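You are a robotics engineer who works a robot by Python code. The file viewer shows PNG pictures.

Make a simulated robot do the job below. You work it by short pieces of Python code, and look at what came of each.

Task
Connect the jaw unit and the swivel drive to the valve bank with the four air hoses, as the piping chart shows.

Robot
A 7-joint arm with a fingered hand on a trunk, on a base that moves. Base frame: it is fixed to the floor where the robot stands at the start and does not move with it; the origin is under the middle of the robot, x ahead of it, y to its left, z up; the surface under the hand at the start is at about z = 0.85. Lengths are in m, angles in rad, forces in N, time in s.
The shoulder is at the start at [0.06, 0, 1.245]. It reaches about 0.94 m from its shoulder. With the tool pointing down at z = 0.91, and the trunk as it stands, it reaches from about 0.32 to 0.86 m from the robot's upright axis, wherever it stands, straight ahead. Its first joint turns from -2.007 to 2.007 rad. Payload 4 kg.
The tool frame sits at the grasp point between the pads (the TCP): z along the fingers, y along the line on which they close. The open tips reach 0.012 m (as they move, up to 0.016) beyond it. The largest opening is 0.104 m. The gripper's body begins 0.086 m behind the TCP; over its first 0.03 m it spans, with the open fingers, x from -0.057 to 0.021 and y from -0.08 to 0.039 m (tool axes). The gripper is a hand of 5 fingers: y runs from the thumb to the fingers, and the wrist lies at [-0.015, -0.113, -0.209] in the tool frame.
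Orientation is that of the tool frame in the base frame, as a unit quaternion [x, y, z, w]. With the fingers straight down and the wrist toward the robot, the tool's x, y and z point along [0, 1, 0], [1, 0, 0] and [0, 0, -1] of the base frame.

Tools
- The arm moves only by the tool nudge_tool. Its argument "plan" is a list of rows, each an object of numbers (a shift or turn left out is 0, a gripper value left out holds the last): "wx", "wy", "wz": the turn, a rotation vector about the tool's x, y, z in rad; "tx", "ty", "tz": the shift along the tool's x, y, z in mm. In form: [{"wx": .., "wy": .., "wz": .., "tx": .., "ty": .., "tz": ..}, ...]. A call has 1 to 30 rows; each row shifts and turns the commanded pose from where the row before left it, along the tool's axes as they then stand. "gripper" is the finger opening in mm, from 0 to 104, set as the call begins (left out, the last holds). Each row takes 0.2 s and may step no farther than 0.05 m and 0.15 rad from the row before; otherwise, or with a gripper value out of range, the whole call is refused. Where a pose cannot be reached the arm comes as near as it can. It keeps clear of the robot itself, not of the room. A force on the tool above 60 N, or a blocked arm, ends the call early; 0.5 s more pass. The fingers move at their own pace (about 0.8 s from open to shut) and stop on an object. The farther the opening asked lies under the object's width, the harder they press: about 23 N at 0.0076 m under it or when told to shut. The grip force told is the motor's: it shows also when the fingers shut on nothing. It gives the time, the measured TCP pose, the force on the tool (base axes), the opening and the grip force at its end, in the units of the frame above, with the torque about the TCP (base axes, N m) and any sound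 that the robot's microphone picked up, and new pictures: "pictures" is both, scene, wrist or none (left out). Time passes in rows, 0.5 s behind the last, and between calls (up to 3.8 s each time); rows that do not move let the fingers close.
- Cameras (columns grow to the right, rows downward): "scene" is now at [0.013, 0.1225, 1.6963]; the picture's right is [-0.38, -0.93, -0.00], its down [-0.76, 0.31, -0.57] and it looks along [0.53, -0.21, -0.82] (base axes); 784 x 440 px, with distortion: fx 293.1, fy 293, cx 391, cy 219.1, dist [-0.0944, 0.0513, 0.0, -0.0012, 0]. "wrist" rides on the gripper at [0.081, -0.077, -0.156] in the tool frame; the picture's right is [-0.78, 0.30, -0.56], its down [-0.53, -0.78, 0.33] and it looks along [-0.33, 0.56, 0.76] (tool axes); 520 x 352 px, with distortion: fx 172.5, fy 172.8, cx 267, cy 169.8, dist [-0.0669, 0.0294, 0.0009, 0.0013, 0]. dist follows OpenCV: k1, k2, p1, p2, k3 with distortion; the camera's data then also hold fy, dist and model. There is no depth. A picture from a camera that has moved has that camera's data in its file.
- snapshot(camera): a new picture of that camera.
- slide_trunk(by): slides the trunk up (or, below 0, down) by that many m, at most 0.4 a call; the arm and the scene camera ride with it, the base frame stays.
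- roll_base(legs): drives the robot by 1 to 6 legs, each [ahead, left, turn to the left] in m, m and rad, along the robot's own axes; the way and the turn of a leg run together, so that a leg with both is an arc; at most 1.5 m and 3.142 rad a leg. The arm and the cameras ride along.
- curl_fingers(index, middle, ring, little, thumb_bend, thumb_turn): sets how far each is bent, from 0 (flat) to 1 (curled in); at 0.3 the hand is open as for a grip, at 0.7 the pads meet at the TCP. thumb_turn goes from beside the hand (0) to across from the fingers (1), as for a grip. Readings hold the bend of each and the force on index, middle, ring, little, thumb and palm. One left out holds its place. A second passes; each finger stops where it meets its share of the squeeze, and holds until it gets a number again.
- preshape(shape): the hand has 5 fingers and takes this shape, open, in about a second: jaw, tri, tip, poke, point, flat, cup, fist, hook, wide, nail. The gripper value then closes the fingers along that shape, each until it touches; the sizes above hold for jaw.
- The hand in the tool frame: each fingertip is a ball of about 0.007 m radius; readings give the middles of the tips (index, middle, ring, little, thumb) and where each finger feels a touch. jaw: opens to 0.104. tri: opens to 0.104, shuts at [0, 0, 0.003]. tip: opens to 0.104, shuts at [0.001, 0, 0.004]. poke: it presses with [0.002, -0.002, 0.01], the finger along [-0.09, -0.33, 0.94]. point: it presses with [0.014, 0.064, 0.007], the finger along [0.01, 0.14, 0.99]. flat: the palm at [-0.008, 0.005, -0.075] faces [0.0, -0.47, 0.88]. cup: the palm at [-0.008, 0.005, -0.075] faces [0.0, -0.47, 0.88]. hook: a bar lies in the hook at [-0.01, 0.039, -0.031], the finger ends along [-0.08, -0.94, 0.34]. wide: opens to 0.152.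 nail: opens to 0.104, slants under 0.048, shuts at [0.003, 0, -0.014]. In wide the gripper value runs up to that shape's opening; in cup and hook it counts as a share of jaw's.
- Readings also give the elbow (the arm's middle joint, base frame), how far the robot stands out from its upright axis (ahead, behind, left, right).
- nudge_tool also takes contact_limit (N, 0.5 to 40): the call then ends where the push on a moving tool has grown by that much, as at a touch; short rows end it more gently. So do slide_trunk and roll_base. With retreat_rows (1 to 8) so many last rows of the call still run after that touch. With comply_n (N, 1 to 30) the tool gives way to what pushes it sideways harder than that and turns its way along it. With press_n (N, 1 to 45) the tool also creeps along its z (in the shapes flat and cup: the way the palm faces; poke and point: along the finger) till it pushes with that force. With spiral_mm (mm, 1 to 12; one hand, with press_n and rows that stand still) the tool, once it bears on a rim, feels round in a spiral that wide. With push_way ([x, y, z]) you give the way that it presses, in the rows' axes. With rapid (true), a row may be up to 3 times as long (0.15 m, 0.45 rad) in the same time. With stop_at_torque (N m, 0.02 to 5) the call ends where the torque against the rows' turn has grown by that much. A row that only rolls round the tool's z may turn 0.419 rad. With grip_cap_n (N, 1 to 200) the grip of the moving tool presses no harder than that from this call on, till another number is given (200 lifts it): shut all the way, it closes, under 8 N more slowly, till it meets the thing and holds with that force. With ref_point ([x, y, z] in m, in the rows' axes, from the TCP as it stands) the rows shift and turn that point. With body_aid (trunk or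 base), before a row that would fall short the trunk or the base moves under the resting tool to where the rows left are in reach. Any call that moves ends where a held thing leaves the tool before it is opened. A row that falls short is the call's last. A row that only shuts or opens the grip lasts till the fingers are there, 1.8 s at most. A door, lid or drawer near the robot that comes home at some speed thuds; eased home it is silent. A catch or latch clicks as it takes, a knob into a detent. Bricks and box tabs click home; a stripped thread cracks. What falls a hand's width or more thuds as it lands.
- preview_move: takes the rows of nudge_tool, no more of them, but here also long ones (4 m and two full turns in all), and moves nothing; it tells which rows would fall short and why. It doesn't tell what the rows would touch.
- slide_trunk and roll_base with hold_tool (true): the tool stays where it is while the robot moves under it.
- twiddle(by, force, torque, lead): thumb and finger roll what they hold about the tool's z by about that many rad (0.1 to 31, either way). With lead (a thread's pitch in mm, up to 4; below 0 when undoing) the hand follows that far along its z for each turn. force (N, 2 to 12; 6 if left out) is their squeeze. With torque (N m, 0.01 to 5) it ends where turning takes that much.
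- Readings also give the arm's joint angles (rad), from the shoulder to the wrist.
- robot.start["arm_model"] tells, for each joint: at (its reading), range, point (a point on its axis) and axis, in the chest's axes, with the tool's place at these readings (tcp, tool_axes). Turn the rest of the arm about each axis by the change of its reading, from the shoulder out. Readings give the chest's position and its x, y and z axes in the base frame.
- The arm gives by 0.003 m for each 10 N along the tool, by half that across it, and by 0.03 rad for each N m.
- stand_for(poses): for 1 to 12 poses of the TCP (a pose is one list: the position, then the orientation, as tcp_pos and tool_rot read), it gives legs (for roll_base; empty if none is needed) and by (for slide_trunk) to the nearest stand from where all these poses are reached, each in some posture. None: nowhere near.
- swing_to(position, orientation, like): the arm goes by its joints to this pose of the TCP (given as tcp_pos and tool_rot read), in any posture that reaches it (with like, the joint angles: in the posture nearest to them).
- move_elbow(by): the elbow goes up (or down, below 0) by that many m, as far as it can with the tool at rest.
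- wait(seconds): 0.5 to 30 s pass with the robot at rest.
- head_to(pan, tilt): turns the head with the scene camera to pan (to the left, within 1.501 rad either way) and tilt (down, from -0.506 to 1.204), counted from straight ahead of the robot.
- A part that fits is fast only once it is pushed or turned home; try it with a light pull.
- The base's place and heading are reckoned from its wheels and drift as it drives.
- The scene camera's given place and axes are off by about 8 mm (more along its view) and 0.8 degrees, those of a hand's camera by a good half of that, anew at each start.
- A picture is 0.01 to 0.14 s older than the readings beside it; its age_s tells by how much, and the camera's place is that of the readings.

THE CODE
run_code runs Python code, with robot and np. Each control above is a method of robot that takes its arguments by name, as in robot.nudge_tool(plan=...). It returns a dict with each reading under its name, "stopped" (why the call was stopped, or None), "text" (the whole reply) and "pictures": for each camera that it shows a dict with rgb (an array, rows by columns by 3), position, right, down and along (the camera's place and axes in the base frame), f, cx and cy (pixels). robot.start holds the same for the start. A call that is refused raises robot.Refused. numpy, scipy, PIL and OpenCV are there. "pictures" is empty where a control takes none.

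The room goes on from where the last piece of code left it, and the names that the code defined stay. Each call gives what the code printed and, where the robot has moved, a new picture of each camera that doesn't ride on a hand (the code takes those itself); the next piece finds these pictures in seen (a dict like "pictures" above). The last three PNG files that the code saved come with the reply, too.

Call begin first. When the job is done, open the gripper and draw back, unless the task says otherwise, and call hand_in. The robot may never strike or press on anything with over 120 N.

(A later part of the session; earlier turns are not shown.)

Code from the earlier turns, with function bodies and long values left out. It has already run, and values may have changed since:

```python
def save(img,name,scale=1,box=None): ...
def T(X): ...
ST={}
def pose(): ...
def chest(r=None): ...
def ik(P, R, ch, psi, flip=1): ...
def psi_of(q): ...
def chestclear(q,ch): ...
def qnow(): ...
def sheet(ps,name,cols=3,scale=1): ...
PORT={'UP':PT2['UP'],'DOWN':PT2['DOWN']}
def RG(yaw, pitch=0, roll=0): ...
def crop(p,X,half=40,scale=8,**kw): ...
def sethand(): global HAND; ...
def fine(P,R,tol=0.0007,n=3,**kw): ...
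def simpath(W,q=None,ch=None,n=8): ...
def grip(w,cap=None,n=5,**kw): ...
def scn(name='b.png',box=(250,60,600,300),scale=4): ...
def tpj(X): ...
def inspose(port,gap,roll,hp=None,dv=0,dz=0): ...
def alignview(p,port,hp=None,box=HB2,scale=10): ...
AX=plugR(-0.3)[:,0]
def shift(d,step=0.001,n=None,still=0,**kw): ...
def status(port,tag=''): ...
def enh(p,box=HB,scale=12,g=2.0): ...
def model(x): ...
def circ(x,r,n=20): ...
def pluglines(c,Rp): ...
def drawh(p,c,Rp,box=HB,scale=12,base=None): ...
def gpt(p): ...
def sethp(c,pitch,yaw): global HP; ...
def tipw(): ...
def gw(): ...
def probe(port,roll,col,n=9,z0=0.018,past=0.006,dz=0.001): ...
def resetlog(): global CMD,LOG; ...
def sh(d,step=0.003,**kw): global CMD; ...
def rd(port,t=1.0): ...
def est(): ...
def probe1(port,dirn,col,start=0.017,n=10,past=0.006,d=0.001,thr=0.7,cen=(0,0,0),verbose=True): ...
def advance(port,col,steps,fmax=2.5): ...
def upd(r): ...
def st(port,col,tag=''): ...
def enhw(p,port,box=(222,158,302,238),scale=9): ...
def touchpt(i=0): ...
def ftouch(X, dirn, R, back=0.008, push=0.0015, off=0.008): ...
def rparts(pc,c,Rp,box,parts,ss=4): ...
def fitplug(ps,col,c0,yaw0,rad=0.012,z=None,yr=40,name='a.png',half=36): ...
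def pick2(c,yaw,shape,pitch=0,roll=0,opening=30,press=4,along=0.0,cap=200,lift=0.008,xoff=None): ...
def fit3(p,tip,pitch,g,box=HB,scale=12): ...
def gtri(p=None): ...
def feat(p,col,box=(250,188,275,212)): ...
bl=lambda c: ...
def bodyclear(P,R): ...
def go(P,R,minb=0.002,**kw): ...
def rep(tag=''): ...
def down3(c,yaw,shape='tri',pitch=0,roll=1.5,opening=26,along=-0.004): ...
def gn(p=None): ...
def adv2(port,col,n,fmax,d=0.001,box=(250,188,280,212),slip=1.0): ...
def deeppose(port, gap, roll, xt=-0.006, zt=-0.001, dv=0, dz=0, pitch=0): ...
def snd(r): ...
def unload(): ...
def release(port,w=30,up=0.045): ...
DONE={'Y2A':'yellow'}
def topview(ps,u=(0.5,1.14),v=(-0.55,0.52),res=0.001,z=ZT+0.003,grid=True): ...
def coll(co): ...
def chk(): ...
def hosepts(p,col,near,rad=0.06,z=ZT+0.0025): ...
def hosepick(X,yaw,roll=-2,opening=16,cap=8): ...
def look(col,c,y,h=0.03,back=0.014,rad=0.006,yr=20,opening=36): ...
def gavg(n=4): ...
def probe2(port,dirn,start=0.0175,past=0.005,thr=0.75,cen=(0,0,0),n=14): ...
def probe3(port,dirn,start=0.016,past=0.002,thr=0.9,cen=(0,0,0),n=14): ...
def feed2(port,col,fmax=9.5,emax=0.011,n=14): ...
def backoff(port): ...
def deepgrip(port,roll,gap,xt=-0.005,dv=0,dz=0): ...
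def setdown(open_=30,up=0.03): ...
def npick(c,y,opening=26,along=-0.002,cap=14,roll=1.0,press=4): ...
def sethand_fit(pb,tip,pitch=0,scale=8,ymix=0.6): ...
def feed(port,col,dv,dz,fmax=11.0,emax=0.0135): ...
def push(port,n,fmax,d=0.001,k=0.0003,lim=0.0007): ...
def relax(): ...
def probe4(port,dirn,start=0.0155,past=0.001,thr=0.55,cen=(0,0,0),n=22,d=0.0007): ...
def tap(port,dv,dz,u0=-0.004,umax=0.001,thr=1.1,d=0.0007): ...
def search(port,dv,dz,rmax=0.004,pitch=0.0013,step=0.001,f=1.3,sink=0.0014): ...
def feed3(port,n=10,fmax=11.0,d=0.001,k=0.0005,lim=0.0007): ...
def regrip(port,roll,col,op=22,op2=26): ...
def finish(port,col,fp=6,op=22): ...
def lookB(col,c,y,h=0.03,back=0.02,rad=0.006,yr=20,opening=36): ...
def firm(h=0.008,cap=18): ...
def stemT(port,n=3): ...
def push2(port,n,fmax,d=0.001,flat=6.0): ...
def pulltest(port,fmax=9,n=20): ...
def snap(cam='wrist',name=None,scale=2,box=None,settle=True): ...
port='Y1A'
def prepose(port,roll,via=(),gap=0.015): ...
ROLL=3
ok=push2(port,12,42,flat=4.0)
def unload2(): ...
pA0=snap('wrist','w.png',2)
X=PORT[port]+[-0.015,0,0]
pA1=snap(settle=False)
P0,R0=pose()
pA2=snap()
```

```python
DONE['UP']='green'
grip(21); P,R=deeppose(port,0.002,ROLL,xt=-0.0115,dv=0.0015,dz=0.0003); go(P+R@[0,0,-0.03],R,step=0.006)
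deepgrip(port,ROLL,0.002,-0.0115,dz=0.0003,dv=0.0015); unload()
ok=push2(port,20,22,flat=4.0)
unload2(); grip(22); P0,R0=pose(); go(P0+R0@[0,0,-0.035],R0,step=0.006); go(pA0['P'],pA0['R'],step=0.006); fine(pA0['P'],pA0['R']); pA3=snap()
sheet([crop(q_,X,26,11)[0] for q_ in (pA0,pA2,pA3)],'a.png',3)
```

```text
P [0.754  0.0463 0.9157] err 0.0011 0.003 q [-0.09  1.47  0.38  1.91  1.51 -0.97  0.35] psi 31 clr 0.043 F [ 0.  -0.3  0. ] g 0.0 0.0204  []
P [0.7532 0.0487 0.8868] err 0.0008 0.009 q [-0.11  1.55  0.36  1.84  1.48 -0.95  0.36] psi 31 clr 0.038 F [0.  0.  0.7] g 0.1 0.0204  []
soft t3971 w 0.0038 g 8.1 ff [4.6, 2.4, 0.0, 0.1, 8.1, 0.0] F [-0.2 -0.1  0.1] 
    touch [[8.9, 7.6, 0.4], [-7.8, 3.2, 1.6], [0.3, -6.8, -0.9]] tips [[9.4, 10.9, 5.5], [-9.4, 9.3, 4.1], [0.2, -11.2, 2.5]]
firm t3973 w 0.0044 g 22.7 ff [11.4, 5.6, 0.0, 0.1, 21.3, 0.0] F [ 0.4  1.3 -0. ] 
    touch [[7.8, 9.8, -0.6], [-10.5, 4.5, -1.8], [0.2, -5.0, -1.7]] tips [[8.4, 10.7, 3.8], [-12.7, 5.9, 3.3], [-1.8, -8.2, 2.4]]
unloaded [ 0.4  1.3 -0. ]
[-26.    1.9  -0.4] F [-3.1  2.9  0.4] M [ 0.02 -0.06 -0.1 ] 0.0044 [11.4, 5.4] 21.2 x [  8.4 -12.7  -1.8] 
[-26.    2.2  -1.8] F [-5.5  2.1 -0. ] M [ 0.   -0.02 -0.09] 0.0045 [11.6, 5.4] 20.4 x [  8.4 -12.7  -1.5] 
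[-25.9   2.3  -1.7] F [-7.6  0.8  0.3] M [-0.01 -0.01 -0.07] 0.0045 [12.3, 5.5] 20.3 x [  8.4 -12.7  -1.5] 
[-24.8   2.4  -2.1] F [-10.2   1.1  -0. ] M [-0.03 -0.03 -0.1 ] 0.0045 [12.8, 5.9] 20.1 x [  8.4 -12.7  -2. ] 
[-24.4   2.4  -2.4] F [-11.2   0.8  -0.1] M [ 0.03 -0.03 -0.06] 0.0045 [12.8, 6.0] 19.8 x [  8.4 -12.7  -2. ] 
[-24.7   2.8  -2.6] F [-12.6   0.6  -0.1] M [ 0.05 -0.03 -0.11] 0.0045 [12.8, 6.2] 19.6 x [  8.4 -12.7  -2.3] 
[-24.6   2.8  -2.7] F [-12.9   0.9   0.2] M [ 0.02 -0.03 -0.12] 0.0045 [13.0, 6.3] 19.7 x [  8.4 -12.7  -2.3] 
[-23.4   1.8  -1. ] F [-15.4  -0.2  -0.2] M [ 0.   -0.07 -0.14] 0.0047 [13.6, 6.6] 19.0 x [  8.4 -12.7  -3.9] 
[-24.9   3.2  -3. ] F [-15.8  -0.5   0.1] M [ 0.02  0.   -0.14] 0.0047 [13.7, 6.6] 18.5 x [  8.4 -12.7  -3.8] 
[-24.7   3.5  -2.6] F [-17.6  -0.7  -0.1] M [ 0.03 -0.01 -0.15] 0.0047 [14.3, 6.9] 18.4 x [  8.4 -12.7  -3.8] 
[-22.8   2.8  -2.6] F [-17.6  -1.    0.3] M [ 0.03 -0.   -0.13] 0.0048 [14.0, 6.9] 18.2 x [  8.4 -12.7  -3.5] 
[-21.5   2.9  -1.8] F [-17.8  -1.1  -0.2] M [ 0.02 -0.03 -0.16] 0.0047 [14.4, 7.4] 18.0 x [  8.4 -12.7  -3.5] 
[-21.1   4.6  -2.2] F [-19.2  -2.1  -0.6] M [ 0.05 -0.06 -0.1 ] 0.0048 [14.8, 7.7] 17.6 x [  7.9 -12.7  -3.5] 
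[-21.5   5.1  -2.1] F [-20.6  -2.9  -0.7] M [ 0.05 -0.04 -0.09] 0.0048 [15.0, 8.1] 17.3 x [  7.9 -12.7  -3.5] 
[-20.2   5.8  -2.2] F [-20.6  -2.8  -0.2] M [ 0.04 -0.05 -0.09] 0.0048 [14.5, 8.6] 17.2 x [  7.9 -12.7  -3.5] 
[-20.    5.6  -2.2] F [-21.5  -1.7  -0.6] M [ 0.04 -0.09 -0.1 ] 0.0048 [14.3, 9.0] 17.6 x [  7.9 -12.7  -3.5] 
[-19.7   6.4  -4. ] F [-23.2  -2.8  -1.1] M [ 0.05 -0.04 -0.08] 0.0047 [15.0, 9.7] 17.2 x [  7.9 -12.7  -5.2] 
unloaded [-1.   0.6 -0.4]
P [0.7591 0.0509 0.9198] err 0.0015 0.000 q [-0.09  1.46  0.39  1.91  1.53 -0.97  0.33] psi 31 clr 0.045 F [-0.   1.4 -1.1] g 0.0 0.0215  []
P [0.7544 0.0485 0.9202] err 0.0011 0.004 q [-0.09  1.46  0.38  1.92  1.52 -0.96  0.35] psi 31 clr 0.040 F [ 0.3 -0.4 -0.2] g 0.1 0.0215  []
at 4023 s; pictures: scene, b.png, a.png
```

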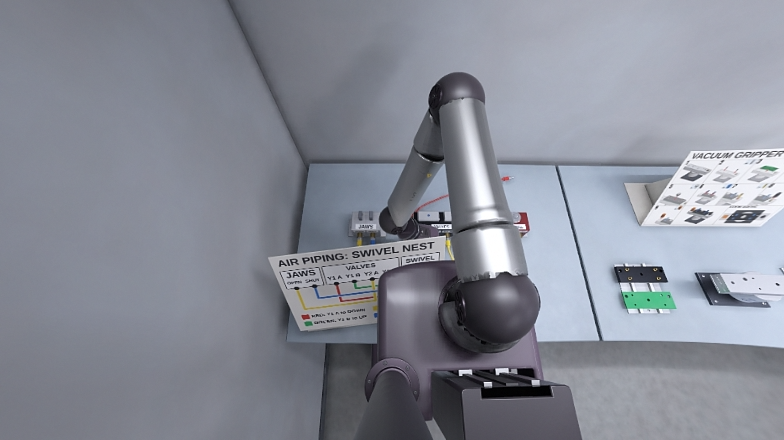

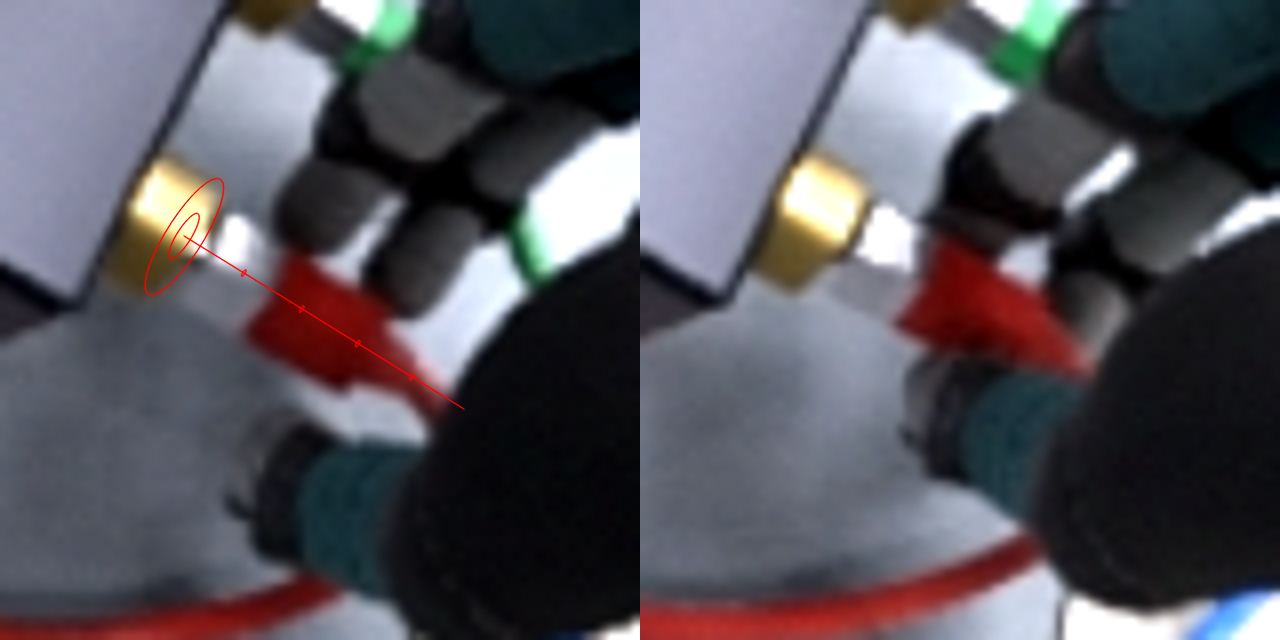

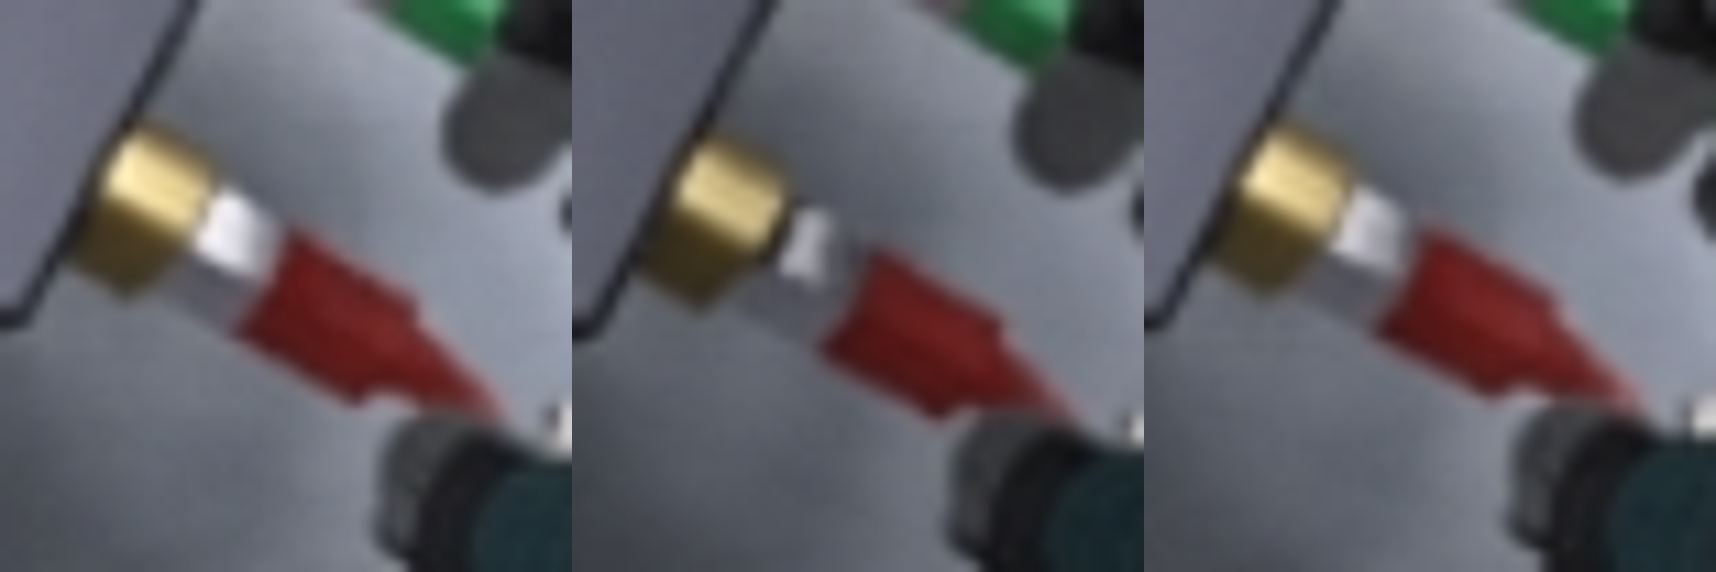

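```python
P0,R0=pose()
W=[(np.array([0.78,0.04,0.99]),R0),(np.array([0.85,-0.14,1.0]),RG(30)),(np.array([0.85,-0.19,1.0]),RG(90)),(np.array([1.02,-0.33,0.96]),RG(100)),(np.array([1.04,-0.31,0.843]),RG(102))]
q=simpath(W)
for ps in (-30,-15,0):
    qq=ik(np.array([1.04,-0.31,0.843]),RG(102),chest(),np.radians(ps),-1); print(ps,qq.round(2),chestclear(qq,chest()))
    simpath([(np.array([1.02,-0.28,0.93]),RG(100)),(np.array([0.96,-0.12,1.10]),RG(70,20)),(np.array([0.87,0.05,1.25]),RG(55,45)),(np.array([0.78,0.17,1.32]),RG(50,55))],q=qq)
```

```text
[0.78 0.04 0.99] clear 0.039 chest 0.120 margin 0.63 |q6|min 0.96 [-0.01  1.25  0.44  2.02  1.62 -0.98  0.19] psi 29 (23, 24)
[ 0.85 -0.14  1.  ] clear 0.042 chest 0.132 margin 0.57 |q6|min 0.75 [ 0.27  1.15  0.08  2.06  0.82 -0.75 -0.  ] psi 5 (23, 24)
[ 0.85 -0.19  1.  ] clear 0.075 chest 0.099 margin 0.55 |q6|min 0.61 [ 0.76  1.14  0.05  1.98 -0.69 -0.61 -0.05] psi 3 (24, 37)
[ 1.02 -0.33  0.96] clear 0.072 chest 0.087 margin 0.76 |q6|min 0.21 [ 0.75  1.47  0.04  1.02 -1.99 -0.5   1.23] psi 3 (3, 37)
[ 1.04  -0.31   0.843] clear 0.052 chest 0.027 margin 0.54 |q6|min 0.50 [ 0.68  1.85 -0.    0.58 -2.03 -0.55  1.33] psi -0 (5, 37)
-30 [ 0.53  1.88 -0.46  0.58 -1.49 -0.69  1.28] 0.040704841959990655
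[ 1.02 -0.28  0.93] clear 0.054 chest 0.049 margin 0.63 |q6|min 0.68 [ 0.43  1.54 -0.37  1.11 -1.35 -0.68  1.02] psi -24 (4, 37)
[ 0.96 -0.12  1.1 ] clear 0.078 chest 0.120 margin 0.73 |q6|min 0.16 [-0.51  1.08 -0.71  1.92 -0.07 -0.16  0.57] psi -37 (23, 37)
[0.87 0.05 1.25] clear 0.137 chest 0.155 margin 0.62 |q6|min 0.05 [-1.34  1.09 -1.13  1.82 -0.01  0.94  0.76] psi -53 (36, 9)
[0.78 0.17 1.32] clear 0.094 chest 0.158 margin 0.36 |q6|min 1.01 [-1.59  1.05 -1.15  1.63 -0.04  1.51  0.81] psi -53 (36, 23)
-15 [ 0.6   1.86 -0.23  0.58 -1.75 -0.62  1.29] 0.03572916952546625
[ 1.02 -0.28  0.93] clear 0.054 chest 0.044 margin 0.63 |q6|min 0.52 [ 0.59  1.5  -0.1   1.11 -1.59 -0.52  0.99] psi -6 (3, 37)
[ 0.96 -0.12  1.1 ] clear 0.078 chest 0.112 margin 0.73 |q6|min 0.16 [-0.46  1.05 -0.66  1.92  0.2  -0.16  0.27] psi -34 (23, 37)
[0.87 0.05 1.25] clear 0.126 chest 0.128 margin 0.56 |q6|min 0.05 [-1.4   1.24 -1.28  1.82  0.23  0.95  0.56] psi -65 (36, 9)
[0.78 0.17 1.32] clear 0.094 chest 0.129 margin 0.30 |q6|min 1.02 [-1.65  1.22 -1.34  1.63  0.13  1.52  0.64] psi -67 (36, 23)
0 [ 0.68  1.85 -0.    0.58 -2.03 -0.54  1.33] 0.02750526699230952
[ 1.02 -0.28  0.93] clear 0.054 chest 0.035 margin 0.63 |q6|min 0.36 [ 0.76  1.51  0.17  1.11 -1.91 -0.36  1.06] psi 11 (3, 37)
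[ 0.96 -0.12  1.1 ] clear 0.078 chest 0.061 margin 0.42 |q6|min 0.10 [ 0.98  1.49  1.16  1.92 -2.37  1.35  1.41] psi 72 (23, 37)
[0.87 0.05 1.25] clear 0.137 chest 0.082 margin -0.25 |q6|min 1.48 [ 0.35  1.36  1.39  1.82 -1.77  2.26  1.69] psi 74 (36, 24)
[0.78 0.17 1.32] clear 0.094 chest 0.135 margin -0.57 |q6|min 2.31 [-0.04  1.37  1.49  1.63 -1.29  2.57  2.07] psi 78 (36, 23)
at 4023 s; pictures: none, as the robot has not moved
```

```python
go(*W[0],step=0.012); upd(robot.preshape(shape='nail')); grip(34,cap=200); sethand()
go(*W[1],step=0.02); go(*W[2],step=0.02)
q=simpath([(np.array([0.95,-0.30,0.97]),RG(100)),(np.array([1.03,-0.33,0.93]),RG(100))])
go(np.array([0.95,-0.30,0.97]),RG(100),step=0.015); go(np.array([1.03,-0.33,0.93]),RG(100),step=0.015)
p=snap('wrist','w.png',2)
c,y=fitplug([p],'red',np.array([1.04,-0.31]),-78,rad=0.021,yr=20,name='a.png')
```

```text
P [0.781  0.0397 0.9895] err 0.0011 0.002 q [-0.01  1.24  0.44  2.02  1.63 -0.99  0.19] psi 29 clr 0.048 F [ 0.4 -0.7  0.3] g 0.1 0.0215  []
P [ 0.8486 -0.1393  1.0002] err 0.0016 0.005 q [ 0.27  1.12  0.09  2.09  0.83 -0.75  0.  ] psi 5 clr 0.069 F [-0.2  0.6 -0.2] g 0.0 0.0343  []
P [ 0.8502 -0.1912  0.9993] err 0.0014 0.005 q [ 0.76  1.11  0.06  2.01 -0.69 -0.59 -0.05] psi 4 clr 0.133 F [-0.   0.6 -0.1] g 0.1 0.0343  []
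[ 0.95 -0.3   0.97] clear 0.138 chest 0.110 margin 0.71 |q6|min 0.27 [ 0.92  1.32  0.21  1.4  -1.81 -0.37  0.82] psi 13 (1, 37)
[ 1.03 -0.33  0.93] clear 0.058 chest 0.076 margin 0.89 |q6|min 0.38 [ 0.72  1.54  0.01  0.94 -1.97 -0.52  1.25] psi 1 (3, 37)
P [ 0.951  -0.2978  0.9705] err 0.0025 0.008 q [ 0.89  1.31  0.17  1.4  -1.76 -0.4   0.8 ] psi 11 clr 0.139 F [-0.3  0.9  0.9] g 0.1 0.0343  []
P [ 1.0289 -0.332   0.9301] err 0.0023 0.005 q [ 0.71  1.53 -0.01  0.95 -1.94 -0.53  1.24] psi -1 clr 0.059 F [-0.1  0.6  1. ] g 0.1 0.0343  []
red fit [ 1.0433 -0.3104  0.8578] yaw -76.9 cost -163
at 4043 s; pictures: scene, w.png, a.png
```

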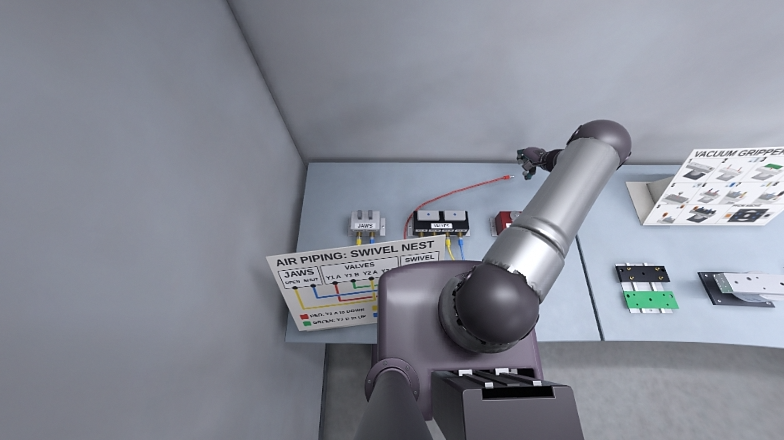

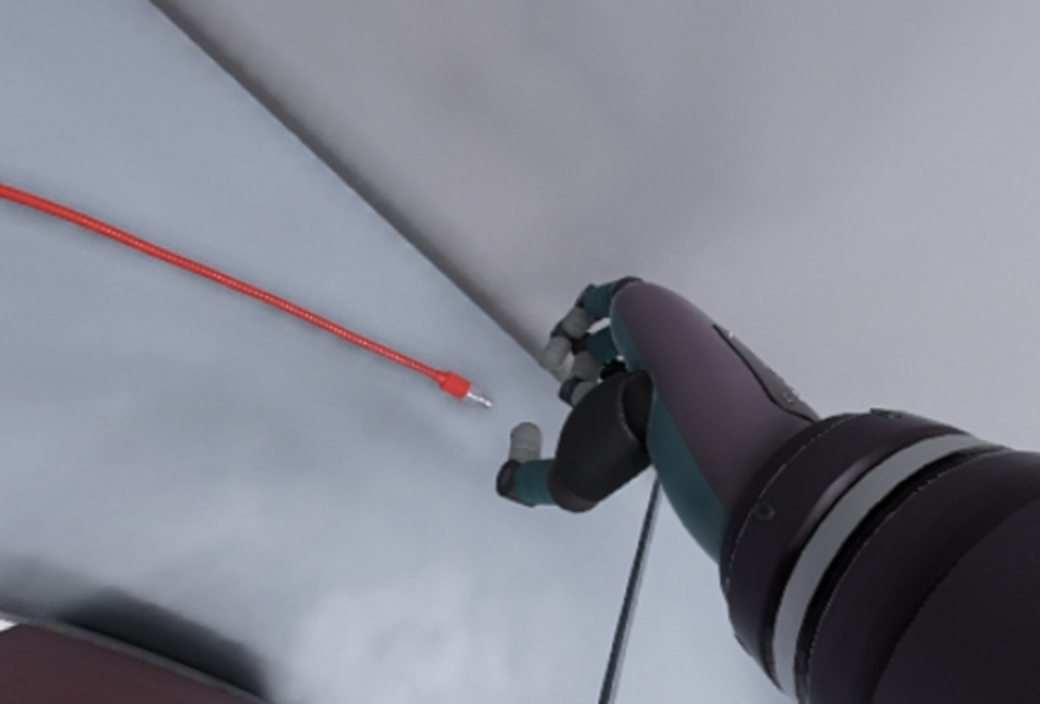

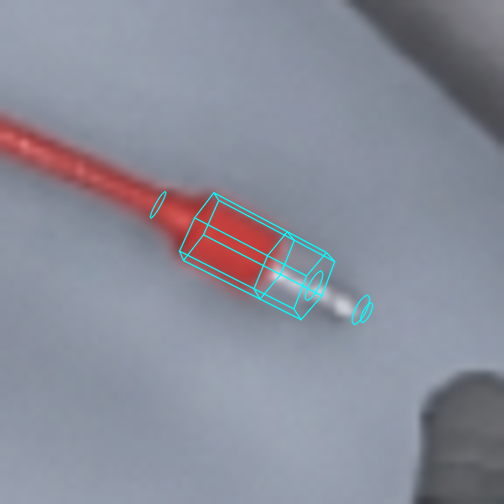

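```python
p,c,y=lookB('red',c,y,opening=32,yr=10); print(qnow().round(2),chestclear(qnow(),chest()))
```

```text
P [ 1.0466 -0.3315  0.8733] err 0.0012 0.000 q [ 0.67  1.76 -0.1   0.63 -1.98 -0.62  1.35] psi -6 clr 0.043 F [ 0.1  0.4 -0.3] g 0.1 0.0328  []
red fit [ 1.0402 -0.3133  0.8578] yaw -79.4 cost -268
[ 0.67  1.76 -0.1   0.63 -1.98 -0.62  1.35] 0.042770814038934436
at 4046 s; pictures: scene, c.png
```

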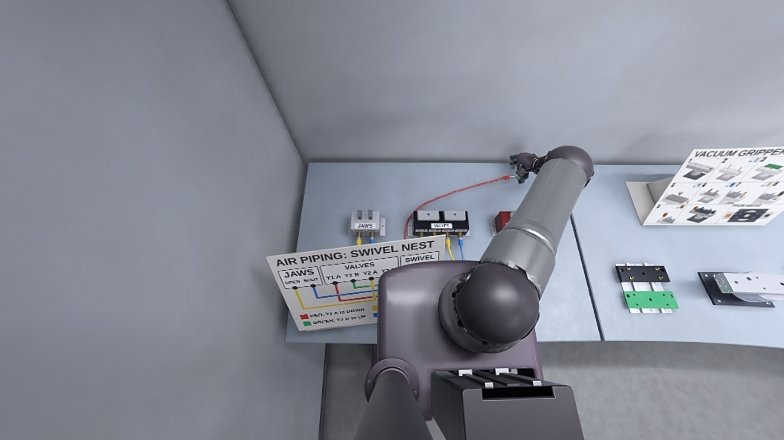

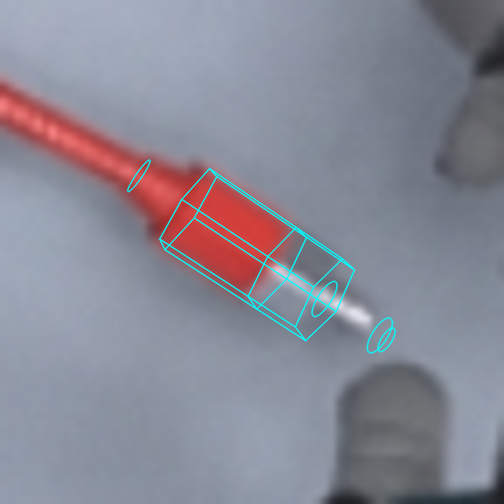

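```python
c=np.array([1.0408,-0.3125,0.8578]); firm.__defaults__=(0.008,14)
pa,pb=npick(c,102,opening=26,along=0.001,roll=0.5,press=3.5,cap=11.5)
```

```text
P [ 1.0414 -0.3135  0.8639] err 0.0008 0.003 q [ 0.65  1.74 -0.06  0.71 -1.94 -0.55  1.28] psi -4 clr 0.049 F [ 0.5 -0.7 -0.3] g 0.1 0.0253  []
down t4054 w 0.0268 g 0.0 ff [2.8, 0.0, 0.0, 0.0, 0.0, 0.0] F [ 0.3 -0.   1.8] 
    touch [[6.1, 16.4, -6.8], None, None] tips [[2.1, 19.4, -14.3], [-8.4, -4.2, -48.1], [2.0, -21.6, -14.9]]
shut t4056 w 0.0125 g 4.9 ff [6.7, 0.0, 0.0, 0.0, 5.2, 0.0] F [ 0.3 -0.   3.2] 
    touch [[4.3, 10.0, -13.2], None, [4.0, -8.9, -14.2]] tips [[2.5, 11.7, -14.6], [-9.2, -3.3, -57.3], [2.9, -14.8, -15.1]]
firm 14.0 [11.6, 0.0, 0.0, 0.0, 11.4, 0.0] [[0.0024, 0.0059, -0.0153], None, None, None, [0.0033, -0.0087, -0.0136]] [0.0033, 0.0106, -0.014] [0.0022, -0.0137, -0.0151]
firm t4059 w 0.0092 g 11.4 ff [10.1, 0.1, 0.1, 0.0, 10.1, 0.0] F [-0.2  0.4 -0.2] 
    touch [[2.5, 6.2, -15.2], None, [2.2, -9.0, -13.3]] tips [[3.0, 11.0, -14.0], [-9.5, -2.5, -58.2], [2.2, -13.7, -15.1]]
at 4059 s; pictures: scene, a.png
```

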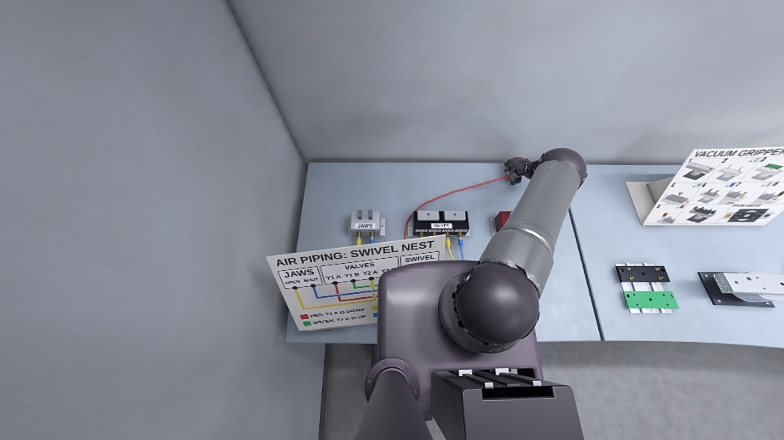

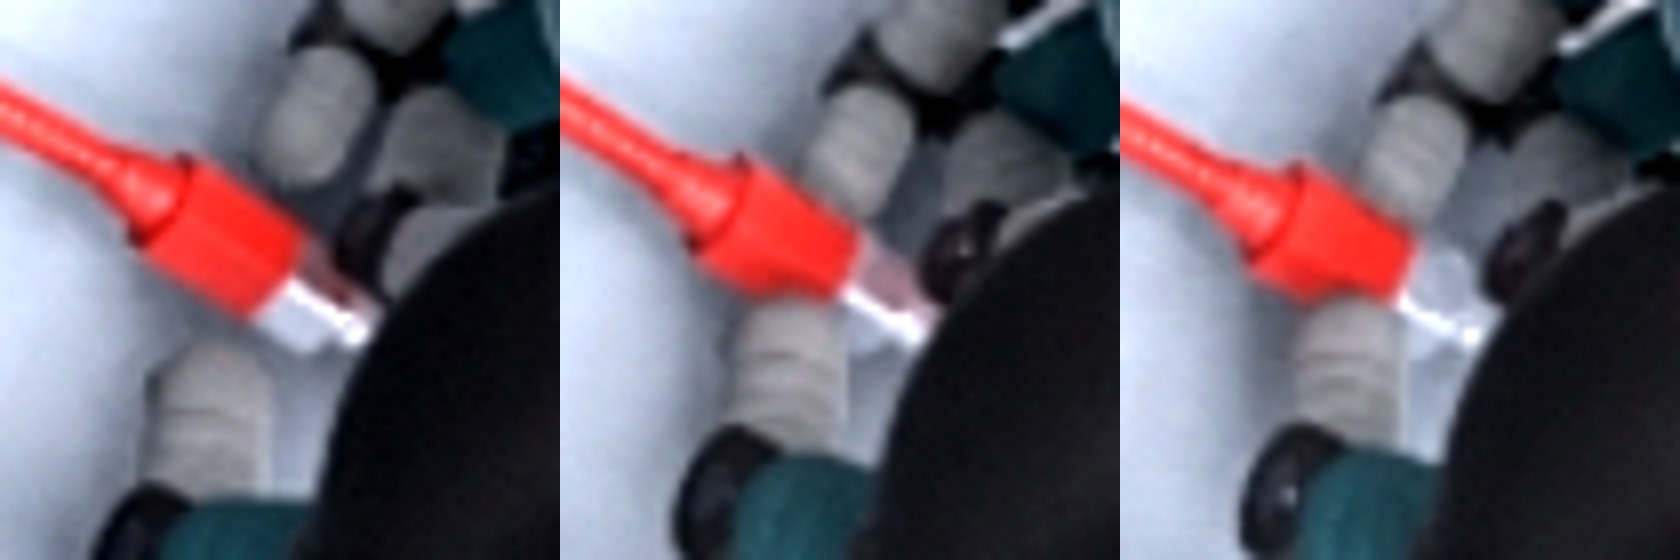

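```python
sethand()
W=[(np.array([0.98,-0.26,0.90]),RG(95)),(np.array([0.91,-0.14,0.98]),RG(75)),(np.array([0.88,-0.10,1.04]),RG(30)),(np.array([0.84,-0.02,1.18]),RG(40,40)),(np.array([0.79,0.17,1.25]),RG(45,45)),(np.array([0.755,0.15,1.36]),RG(50,55)),(np.array([0.735,-0.05,1.36]),RG(50,55)),(np.array([0.70,-0.25,1.28]),RG(50,50)),(np.array([0.66,-0.41,1.09]),RG(50,25))]
q=simpath(W)
```

```text
[ 0.98 -0.26  0.9 ] clear 0.058 chest 0.047 margin 0.72 |q6|min 0.20 [ 0.89  1.52  0.34  1.29 -1.4  -0.2   0.42] psi 23 (2, 31)
[ 0.91 -0.14  0.98] clear 0.122 chest 0.080 margin 0.71 |q6|min 0.23 [ 0.42  1.18  0.03  1.94 -0.11 -0.62 -0.04] psi 2 (23, 37)
[ 0.88 -0.1   1.04] clear 0.087 chest 0.155 margin 0.58 |q6|min 0.54 [-0.04  0.99 -0.09  2.07  1.11 -0.54 -0.07] psi -5 (23, 24)
[ 0.84 -0.02  1.18] clear 0.102 chest 0.178 margin 0.58 |q6|min 0.51 [-0.32  0.75  0.05  1.92  2.18 -1.17 -1.41] psi 2 (38, 24)
[0.79 0.17 1.25] clear 0.115 chest 0.190 margin 0.38 |q6|min 1.23 [-0.64  0.74  0.24  1.67  2.42 -1.63 -1.42] psi 9 (36, 23)
[0.755 0.15  1.36 ] clear 0.114 chest 0.166 margin 0.13 |q6|min 1.66 [-0.66  0.53  0.29  1.72  2.41 -1.88 -1.65] psi 8 (36, 23)
[ 0.735 -0.05   1.36 ] clear 0.139 chest 0.146 margin 0.17 |q6|min 1.53 [-0.37  0.18  0.14  2.21  2.21 -1.53 -1.81] psi 1 (36, 23)
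[ 0.7  -0.25  1.28] clear 0.130 chest 0.100 margin 0.18 |q6|min 0.88 [ 0.06  0.25 -0.23  2.47  1.51 -0.88 -1.6 ] psi -3 (24, 24)
[ 0.66 -0.41  1.09] clear 0.135 chest 0.040 margin 0.17 |q6|min 0.63 [ 1.01  0.87 -0.14  2.15  0.   -0.63 -0.5 ] psi -7 (0, 24)
at 4059 s; pictures: none, as the robot has not moved
```

```python
W[0]=(np.array([1.0,-0.22,0.90]),RG(98)); q=simpath(W[:3])
for i,(P,R) in enumerate(W[:5]):
    r=go(P,R,step=0.008,astep=0.04)
    q=qnow()
    if r['stopped'] or q[5]>-0.15 or abs(np.degrees(psi_of(q)))>35: print('check'); break
p=snap('wrist','w.png',2); rep(); s=scn()
```

```text
[ 1.   -0.22  0.9 ] clear 0.056 chest 0.048 margin 0.72 |q6|min 0.18 [ 0.83  1.53  0.37  1.3  -1.28 -0.18  0.29] psi 25 (3, 31)
[ 0.91 -0.14  0.98] clear 0.104 chest 0.089 margin 0.71 |q6|min 0.26 [ 0.4   1.17 -0.    1.94 -0.13 -0.62  0.01] psi -0 (23, 37)
[ 0.88 -0.1   1.04] clear 0.087 chest 0.155 margin 0.58 |q6|min 0.50 [-0.1   0.99 -0.14  2.07  1.1  -0.5  -0.03] psi -8 (23, 24)
P [ 0.9994 -0.2207  0.8997] err 0.0010 0.006 q [ 0.82  1.51  0.35  1.31 -1.31 -0.19  0.35] psi 24 clr 0.093 F [0.1 0.  0.2] g 10.8 0.0092  []
P [ 0.9105 -0.1387  0.9782] err 0.0023 0.006 q [ 0.35  1.16 -0.04  1.95 -0.15 -0.63  0.06] psi -2 clr 0.135 F [ 0.9 -0.5  0.5] g 11.9 0.0093  []
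P [ 0.879  -0.1005  1.0406] err 0.0013 0.005 q [-0.13  0.98 -0.18  2.09  1.09 -0.47  0.  ] psi -10 clr 0.090 F [-0.4 -0.3 -0.5] g 11.8 0.0092  []
P [ 0.8411 -0.0199  1.1792] err 0.0014 0.009 q [-0.35  0.74  0.01  1.91  2.21 -1.16 -1.44] psi 0 clr 0.143 F [ 0.4 -0.   0.3] g 11.7 0.0092  []
P [0.7895 0.17   1.2488] err 0.0013 0.010 q [-0.68  0.72  0.2   1.68  2.44 -1.62 -1.44] psi 8 clr 0.113 F [-0.3  0.7  0.7] g 11.9 0.0092  []
 t4083 w 0.0092 g 11.4 ff [9.5, 0.1, 0.0, 0.0, 9.6, 0.0] F [ 0.2 -0.1 -0.5] 
    touch [[3.1, 6.8, -16.0], None, [2.2, -7.6, -13.3]] tips [[3.0, 11.0, -14.0], [-9.5, -2.5, -58.2], [2.8, -12.3, -15.0]]
at 4083 s; pictures: scene, w.png, b.png
```

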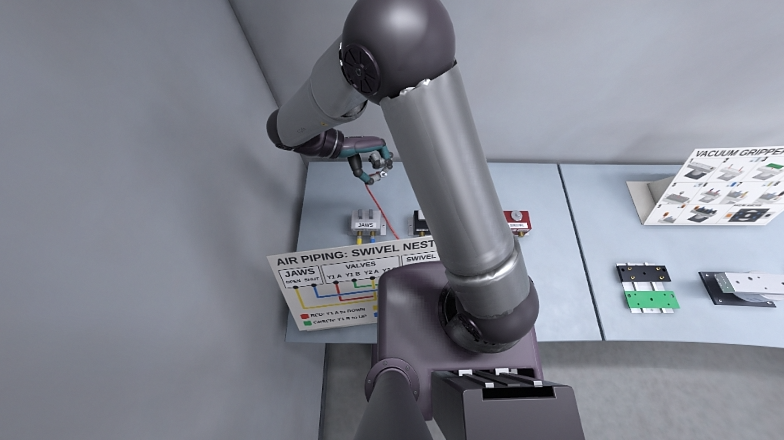

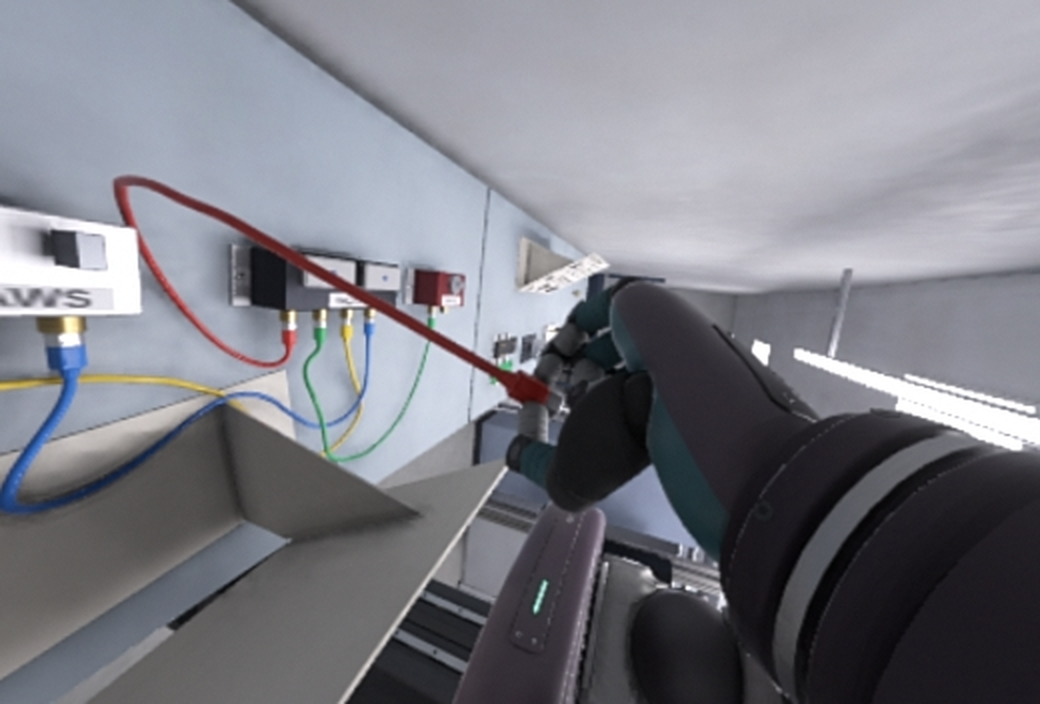

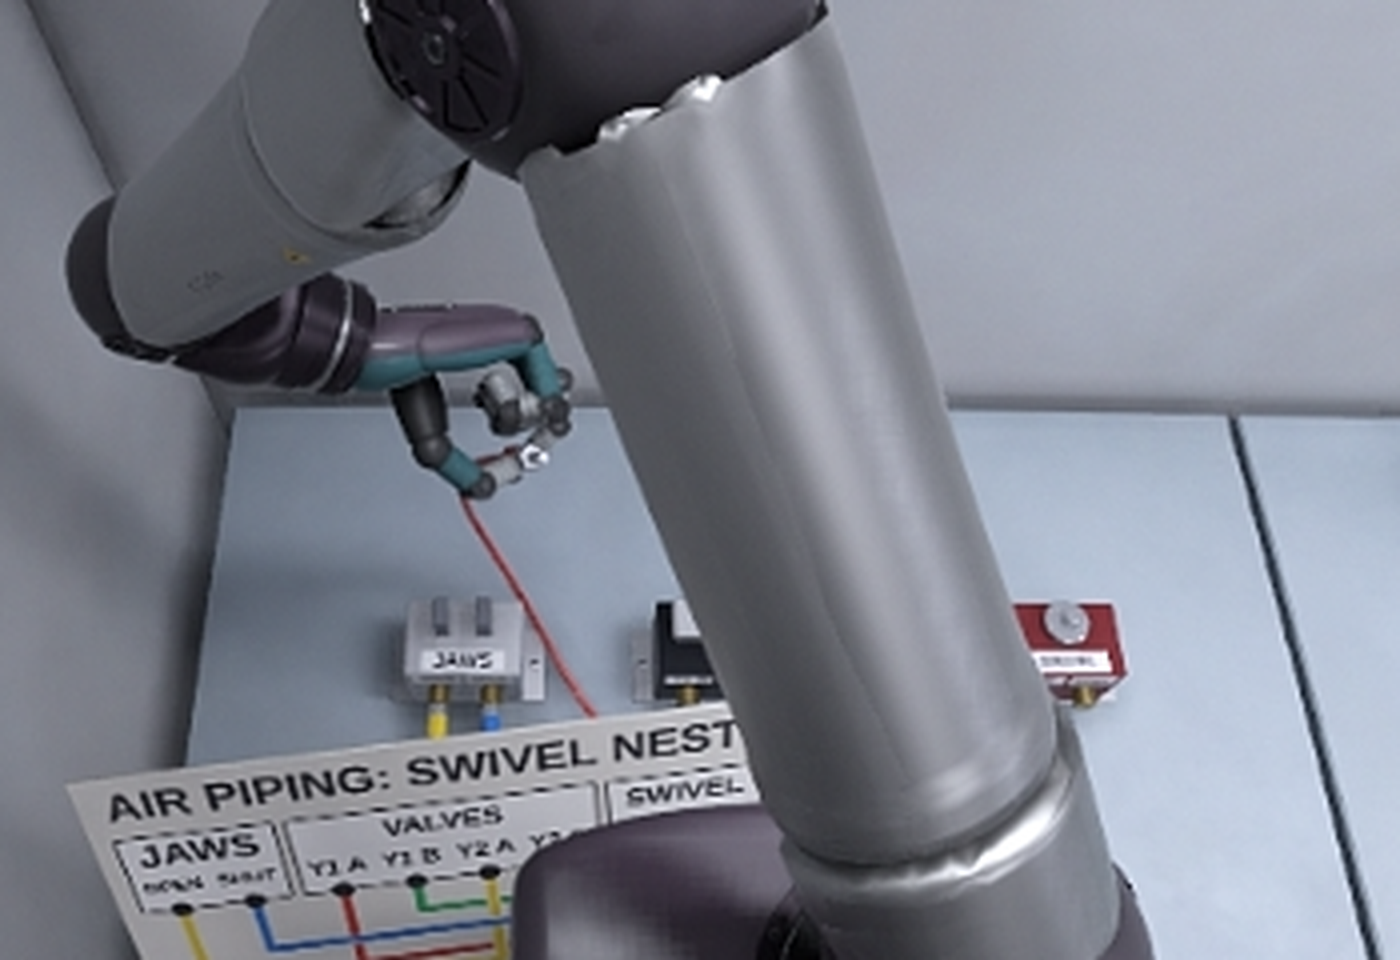

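```python
ps=[]
for P,R in W[5:7]:
    r=go(P,R,step=0.006,astep=0.04); ps.append(snap())
    if r['stopped']: break
rep(); sheet(ps,'w.png',2,1.5); s=scn()
```

```text
P [0.7544 0.15   1.3602] err 0.0006 0.005 q [-0.69  0.51  0.24  1.72  2.43 -1.87 -1.68] psi 7 clr 0.113 F [ 0.5 -1.1  0.3] g 11.9 0.0093  []
P [ 0.7355 -0.0503  1.3604] err 0.0007 0.008 q [-0.4   0.17  0.11  2.21  2.21 -1.53 -1.84] psi 1 clr 0.174 F [ 0.3 -0.2  0.1] g 11.6 0.0088  []
 t4097 w 0.0088 g 11.7 ff [9.1, 0.0, 0.0, 0.0, 9.1, 0.0] F [-0.1 -0.2 -0.3] 
    touch [[4.5, 5.3, -15.1], None, [3.6, -7.9, -13.8]] tips [[4.8, 9.8, -13.8], [-9.5, -2.5, -58.2], [4.3, -13.4, -14.9]]
at 4097 s; pictures: scene, w.png, b.png
```

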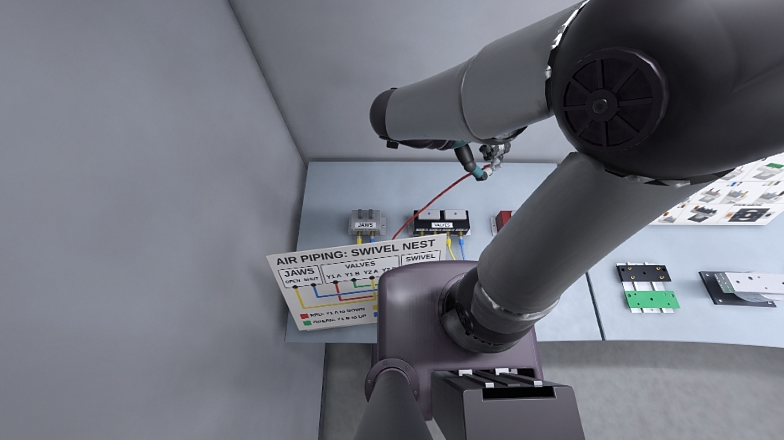

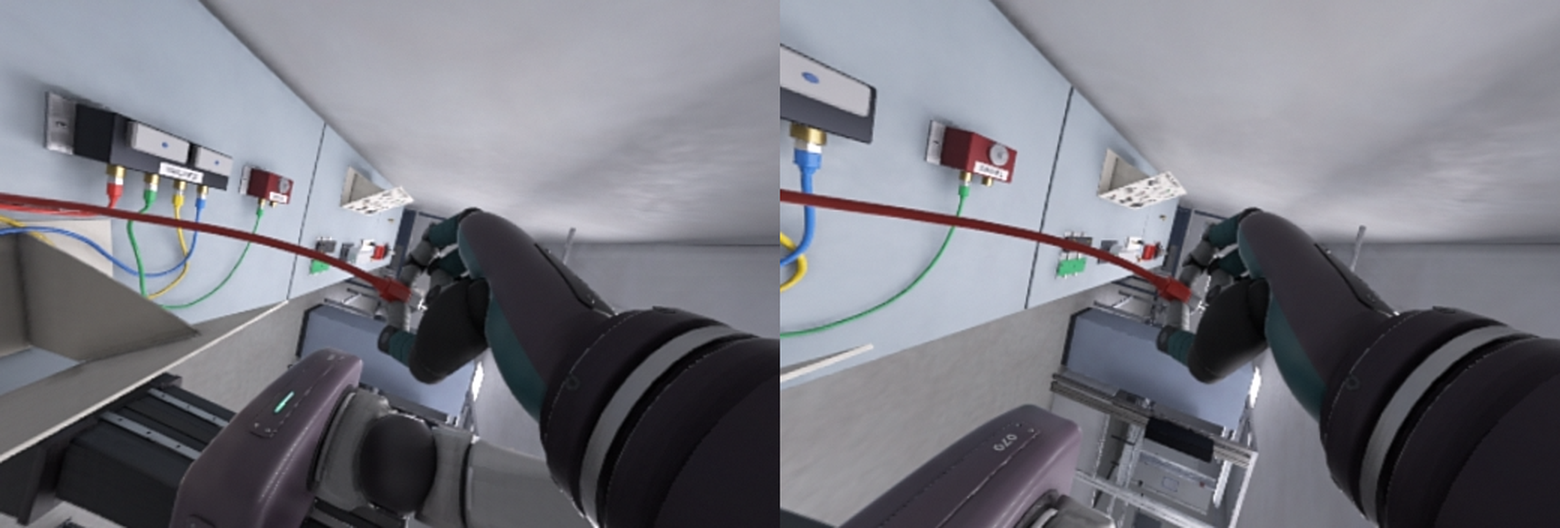

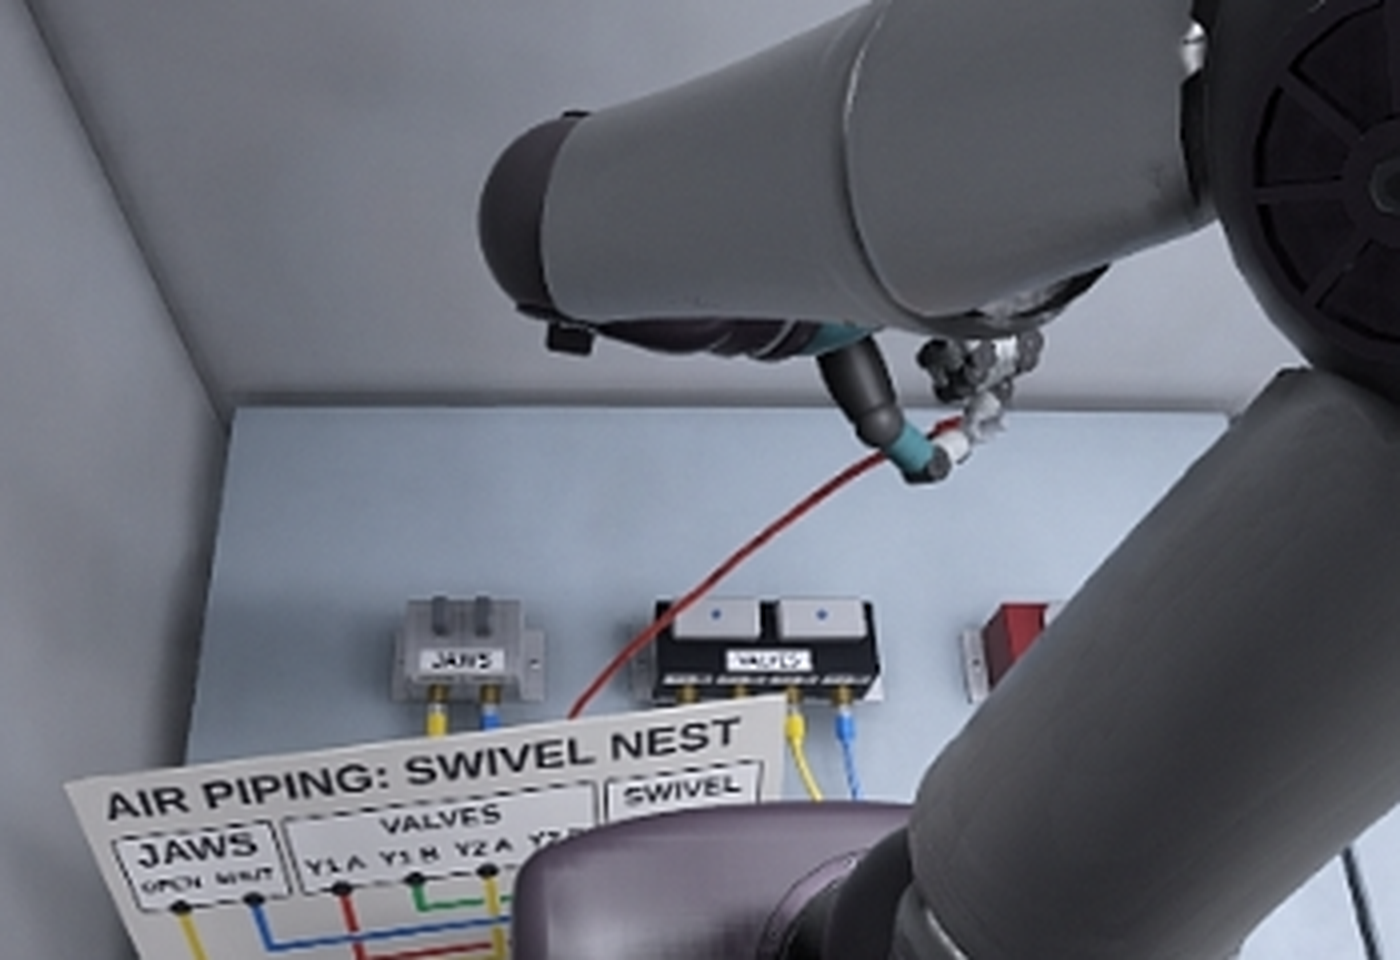

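```python
ims=[]
def sc_(): ims.append(robot.snapshot(camera='scene')['pictures']['scene']['rgb'][170:350,360:620])
for P,R in W[7:9]:
    r=go(P,R,step=0.005,astep=0.03,contact_limit=2.5); sc_()
    if r['stopped']: break
if not r['stopped']:
    r=upd(robot.move_elbow(by=-0.015)); print(np.degrees(psi_of(qnow())))
    W3=[(np.array([0.59,-0.42,1.0]),RG(45,10,0)),(np.array([0.52,-0.47,0.93]),RG(50,0,0))]
    q=simpath(W3)
rep(); sheet(ims,'b.png',2,3)
```

```text
P [ 0.7003 -0.2517  1.2804] err 0.0017 0.010 q [ 0.04  0.23 -0.26  2.46  1.54 -0.88 -1.65] psi -3 clr 0.134 F [ 0.8 -0.2  0.2] g 11.2 0.0086  []
P [ 0.6603 -0.4086  1.0916] err 0.0021 0.004 q [ 1.    0.84 -0.14  2.17  0.01 -0.62 -0.51] psi -6 clr 0.228 F [-0.1 -0.  -0.1] g 11.4 0.0084  []
-16.75496451911524
[ 0.59 -0.42  1.  ] clear 0.227 chest 0.086 margin 0.50 |q6|min 0.65 [ 1.26  1.12 -0.21  2.   -0.56 -0.72  0.01] psi -13 (0, 0)
[ 0.52 -0.47  0.93] clear 0.227 chest 0.115 margin 0.36 |q6|min 0.68 [ 1.6   1.35 -0.17  1.59 -1.24 -0.69  0.41] psi -11 (0, 0)
 t4120 w 0.0084 g 11.5 ff [9.3, 0.1, 0.0, 0.0, 9.1, 0.0] F [-0.6  0.7  0.5] 
    touch [[3.6, 5.6, -15.0], None, [2.5, -8.5, -14.2]] tips [[3.0, 10.1, -13.8], [-9.5, -2.5, -58.2], [3.0, -12.1, -15.4]]
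at 4120 s; pictures: scene, b.png
```

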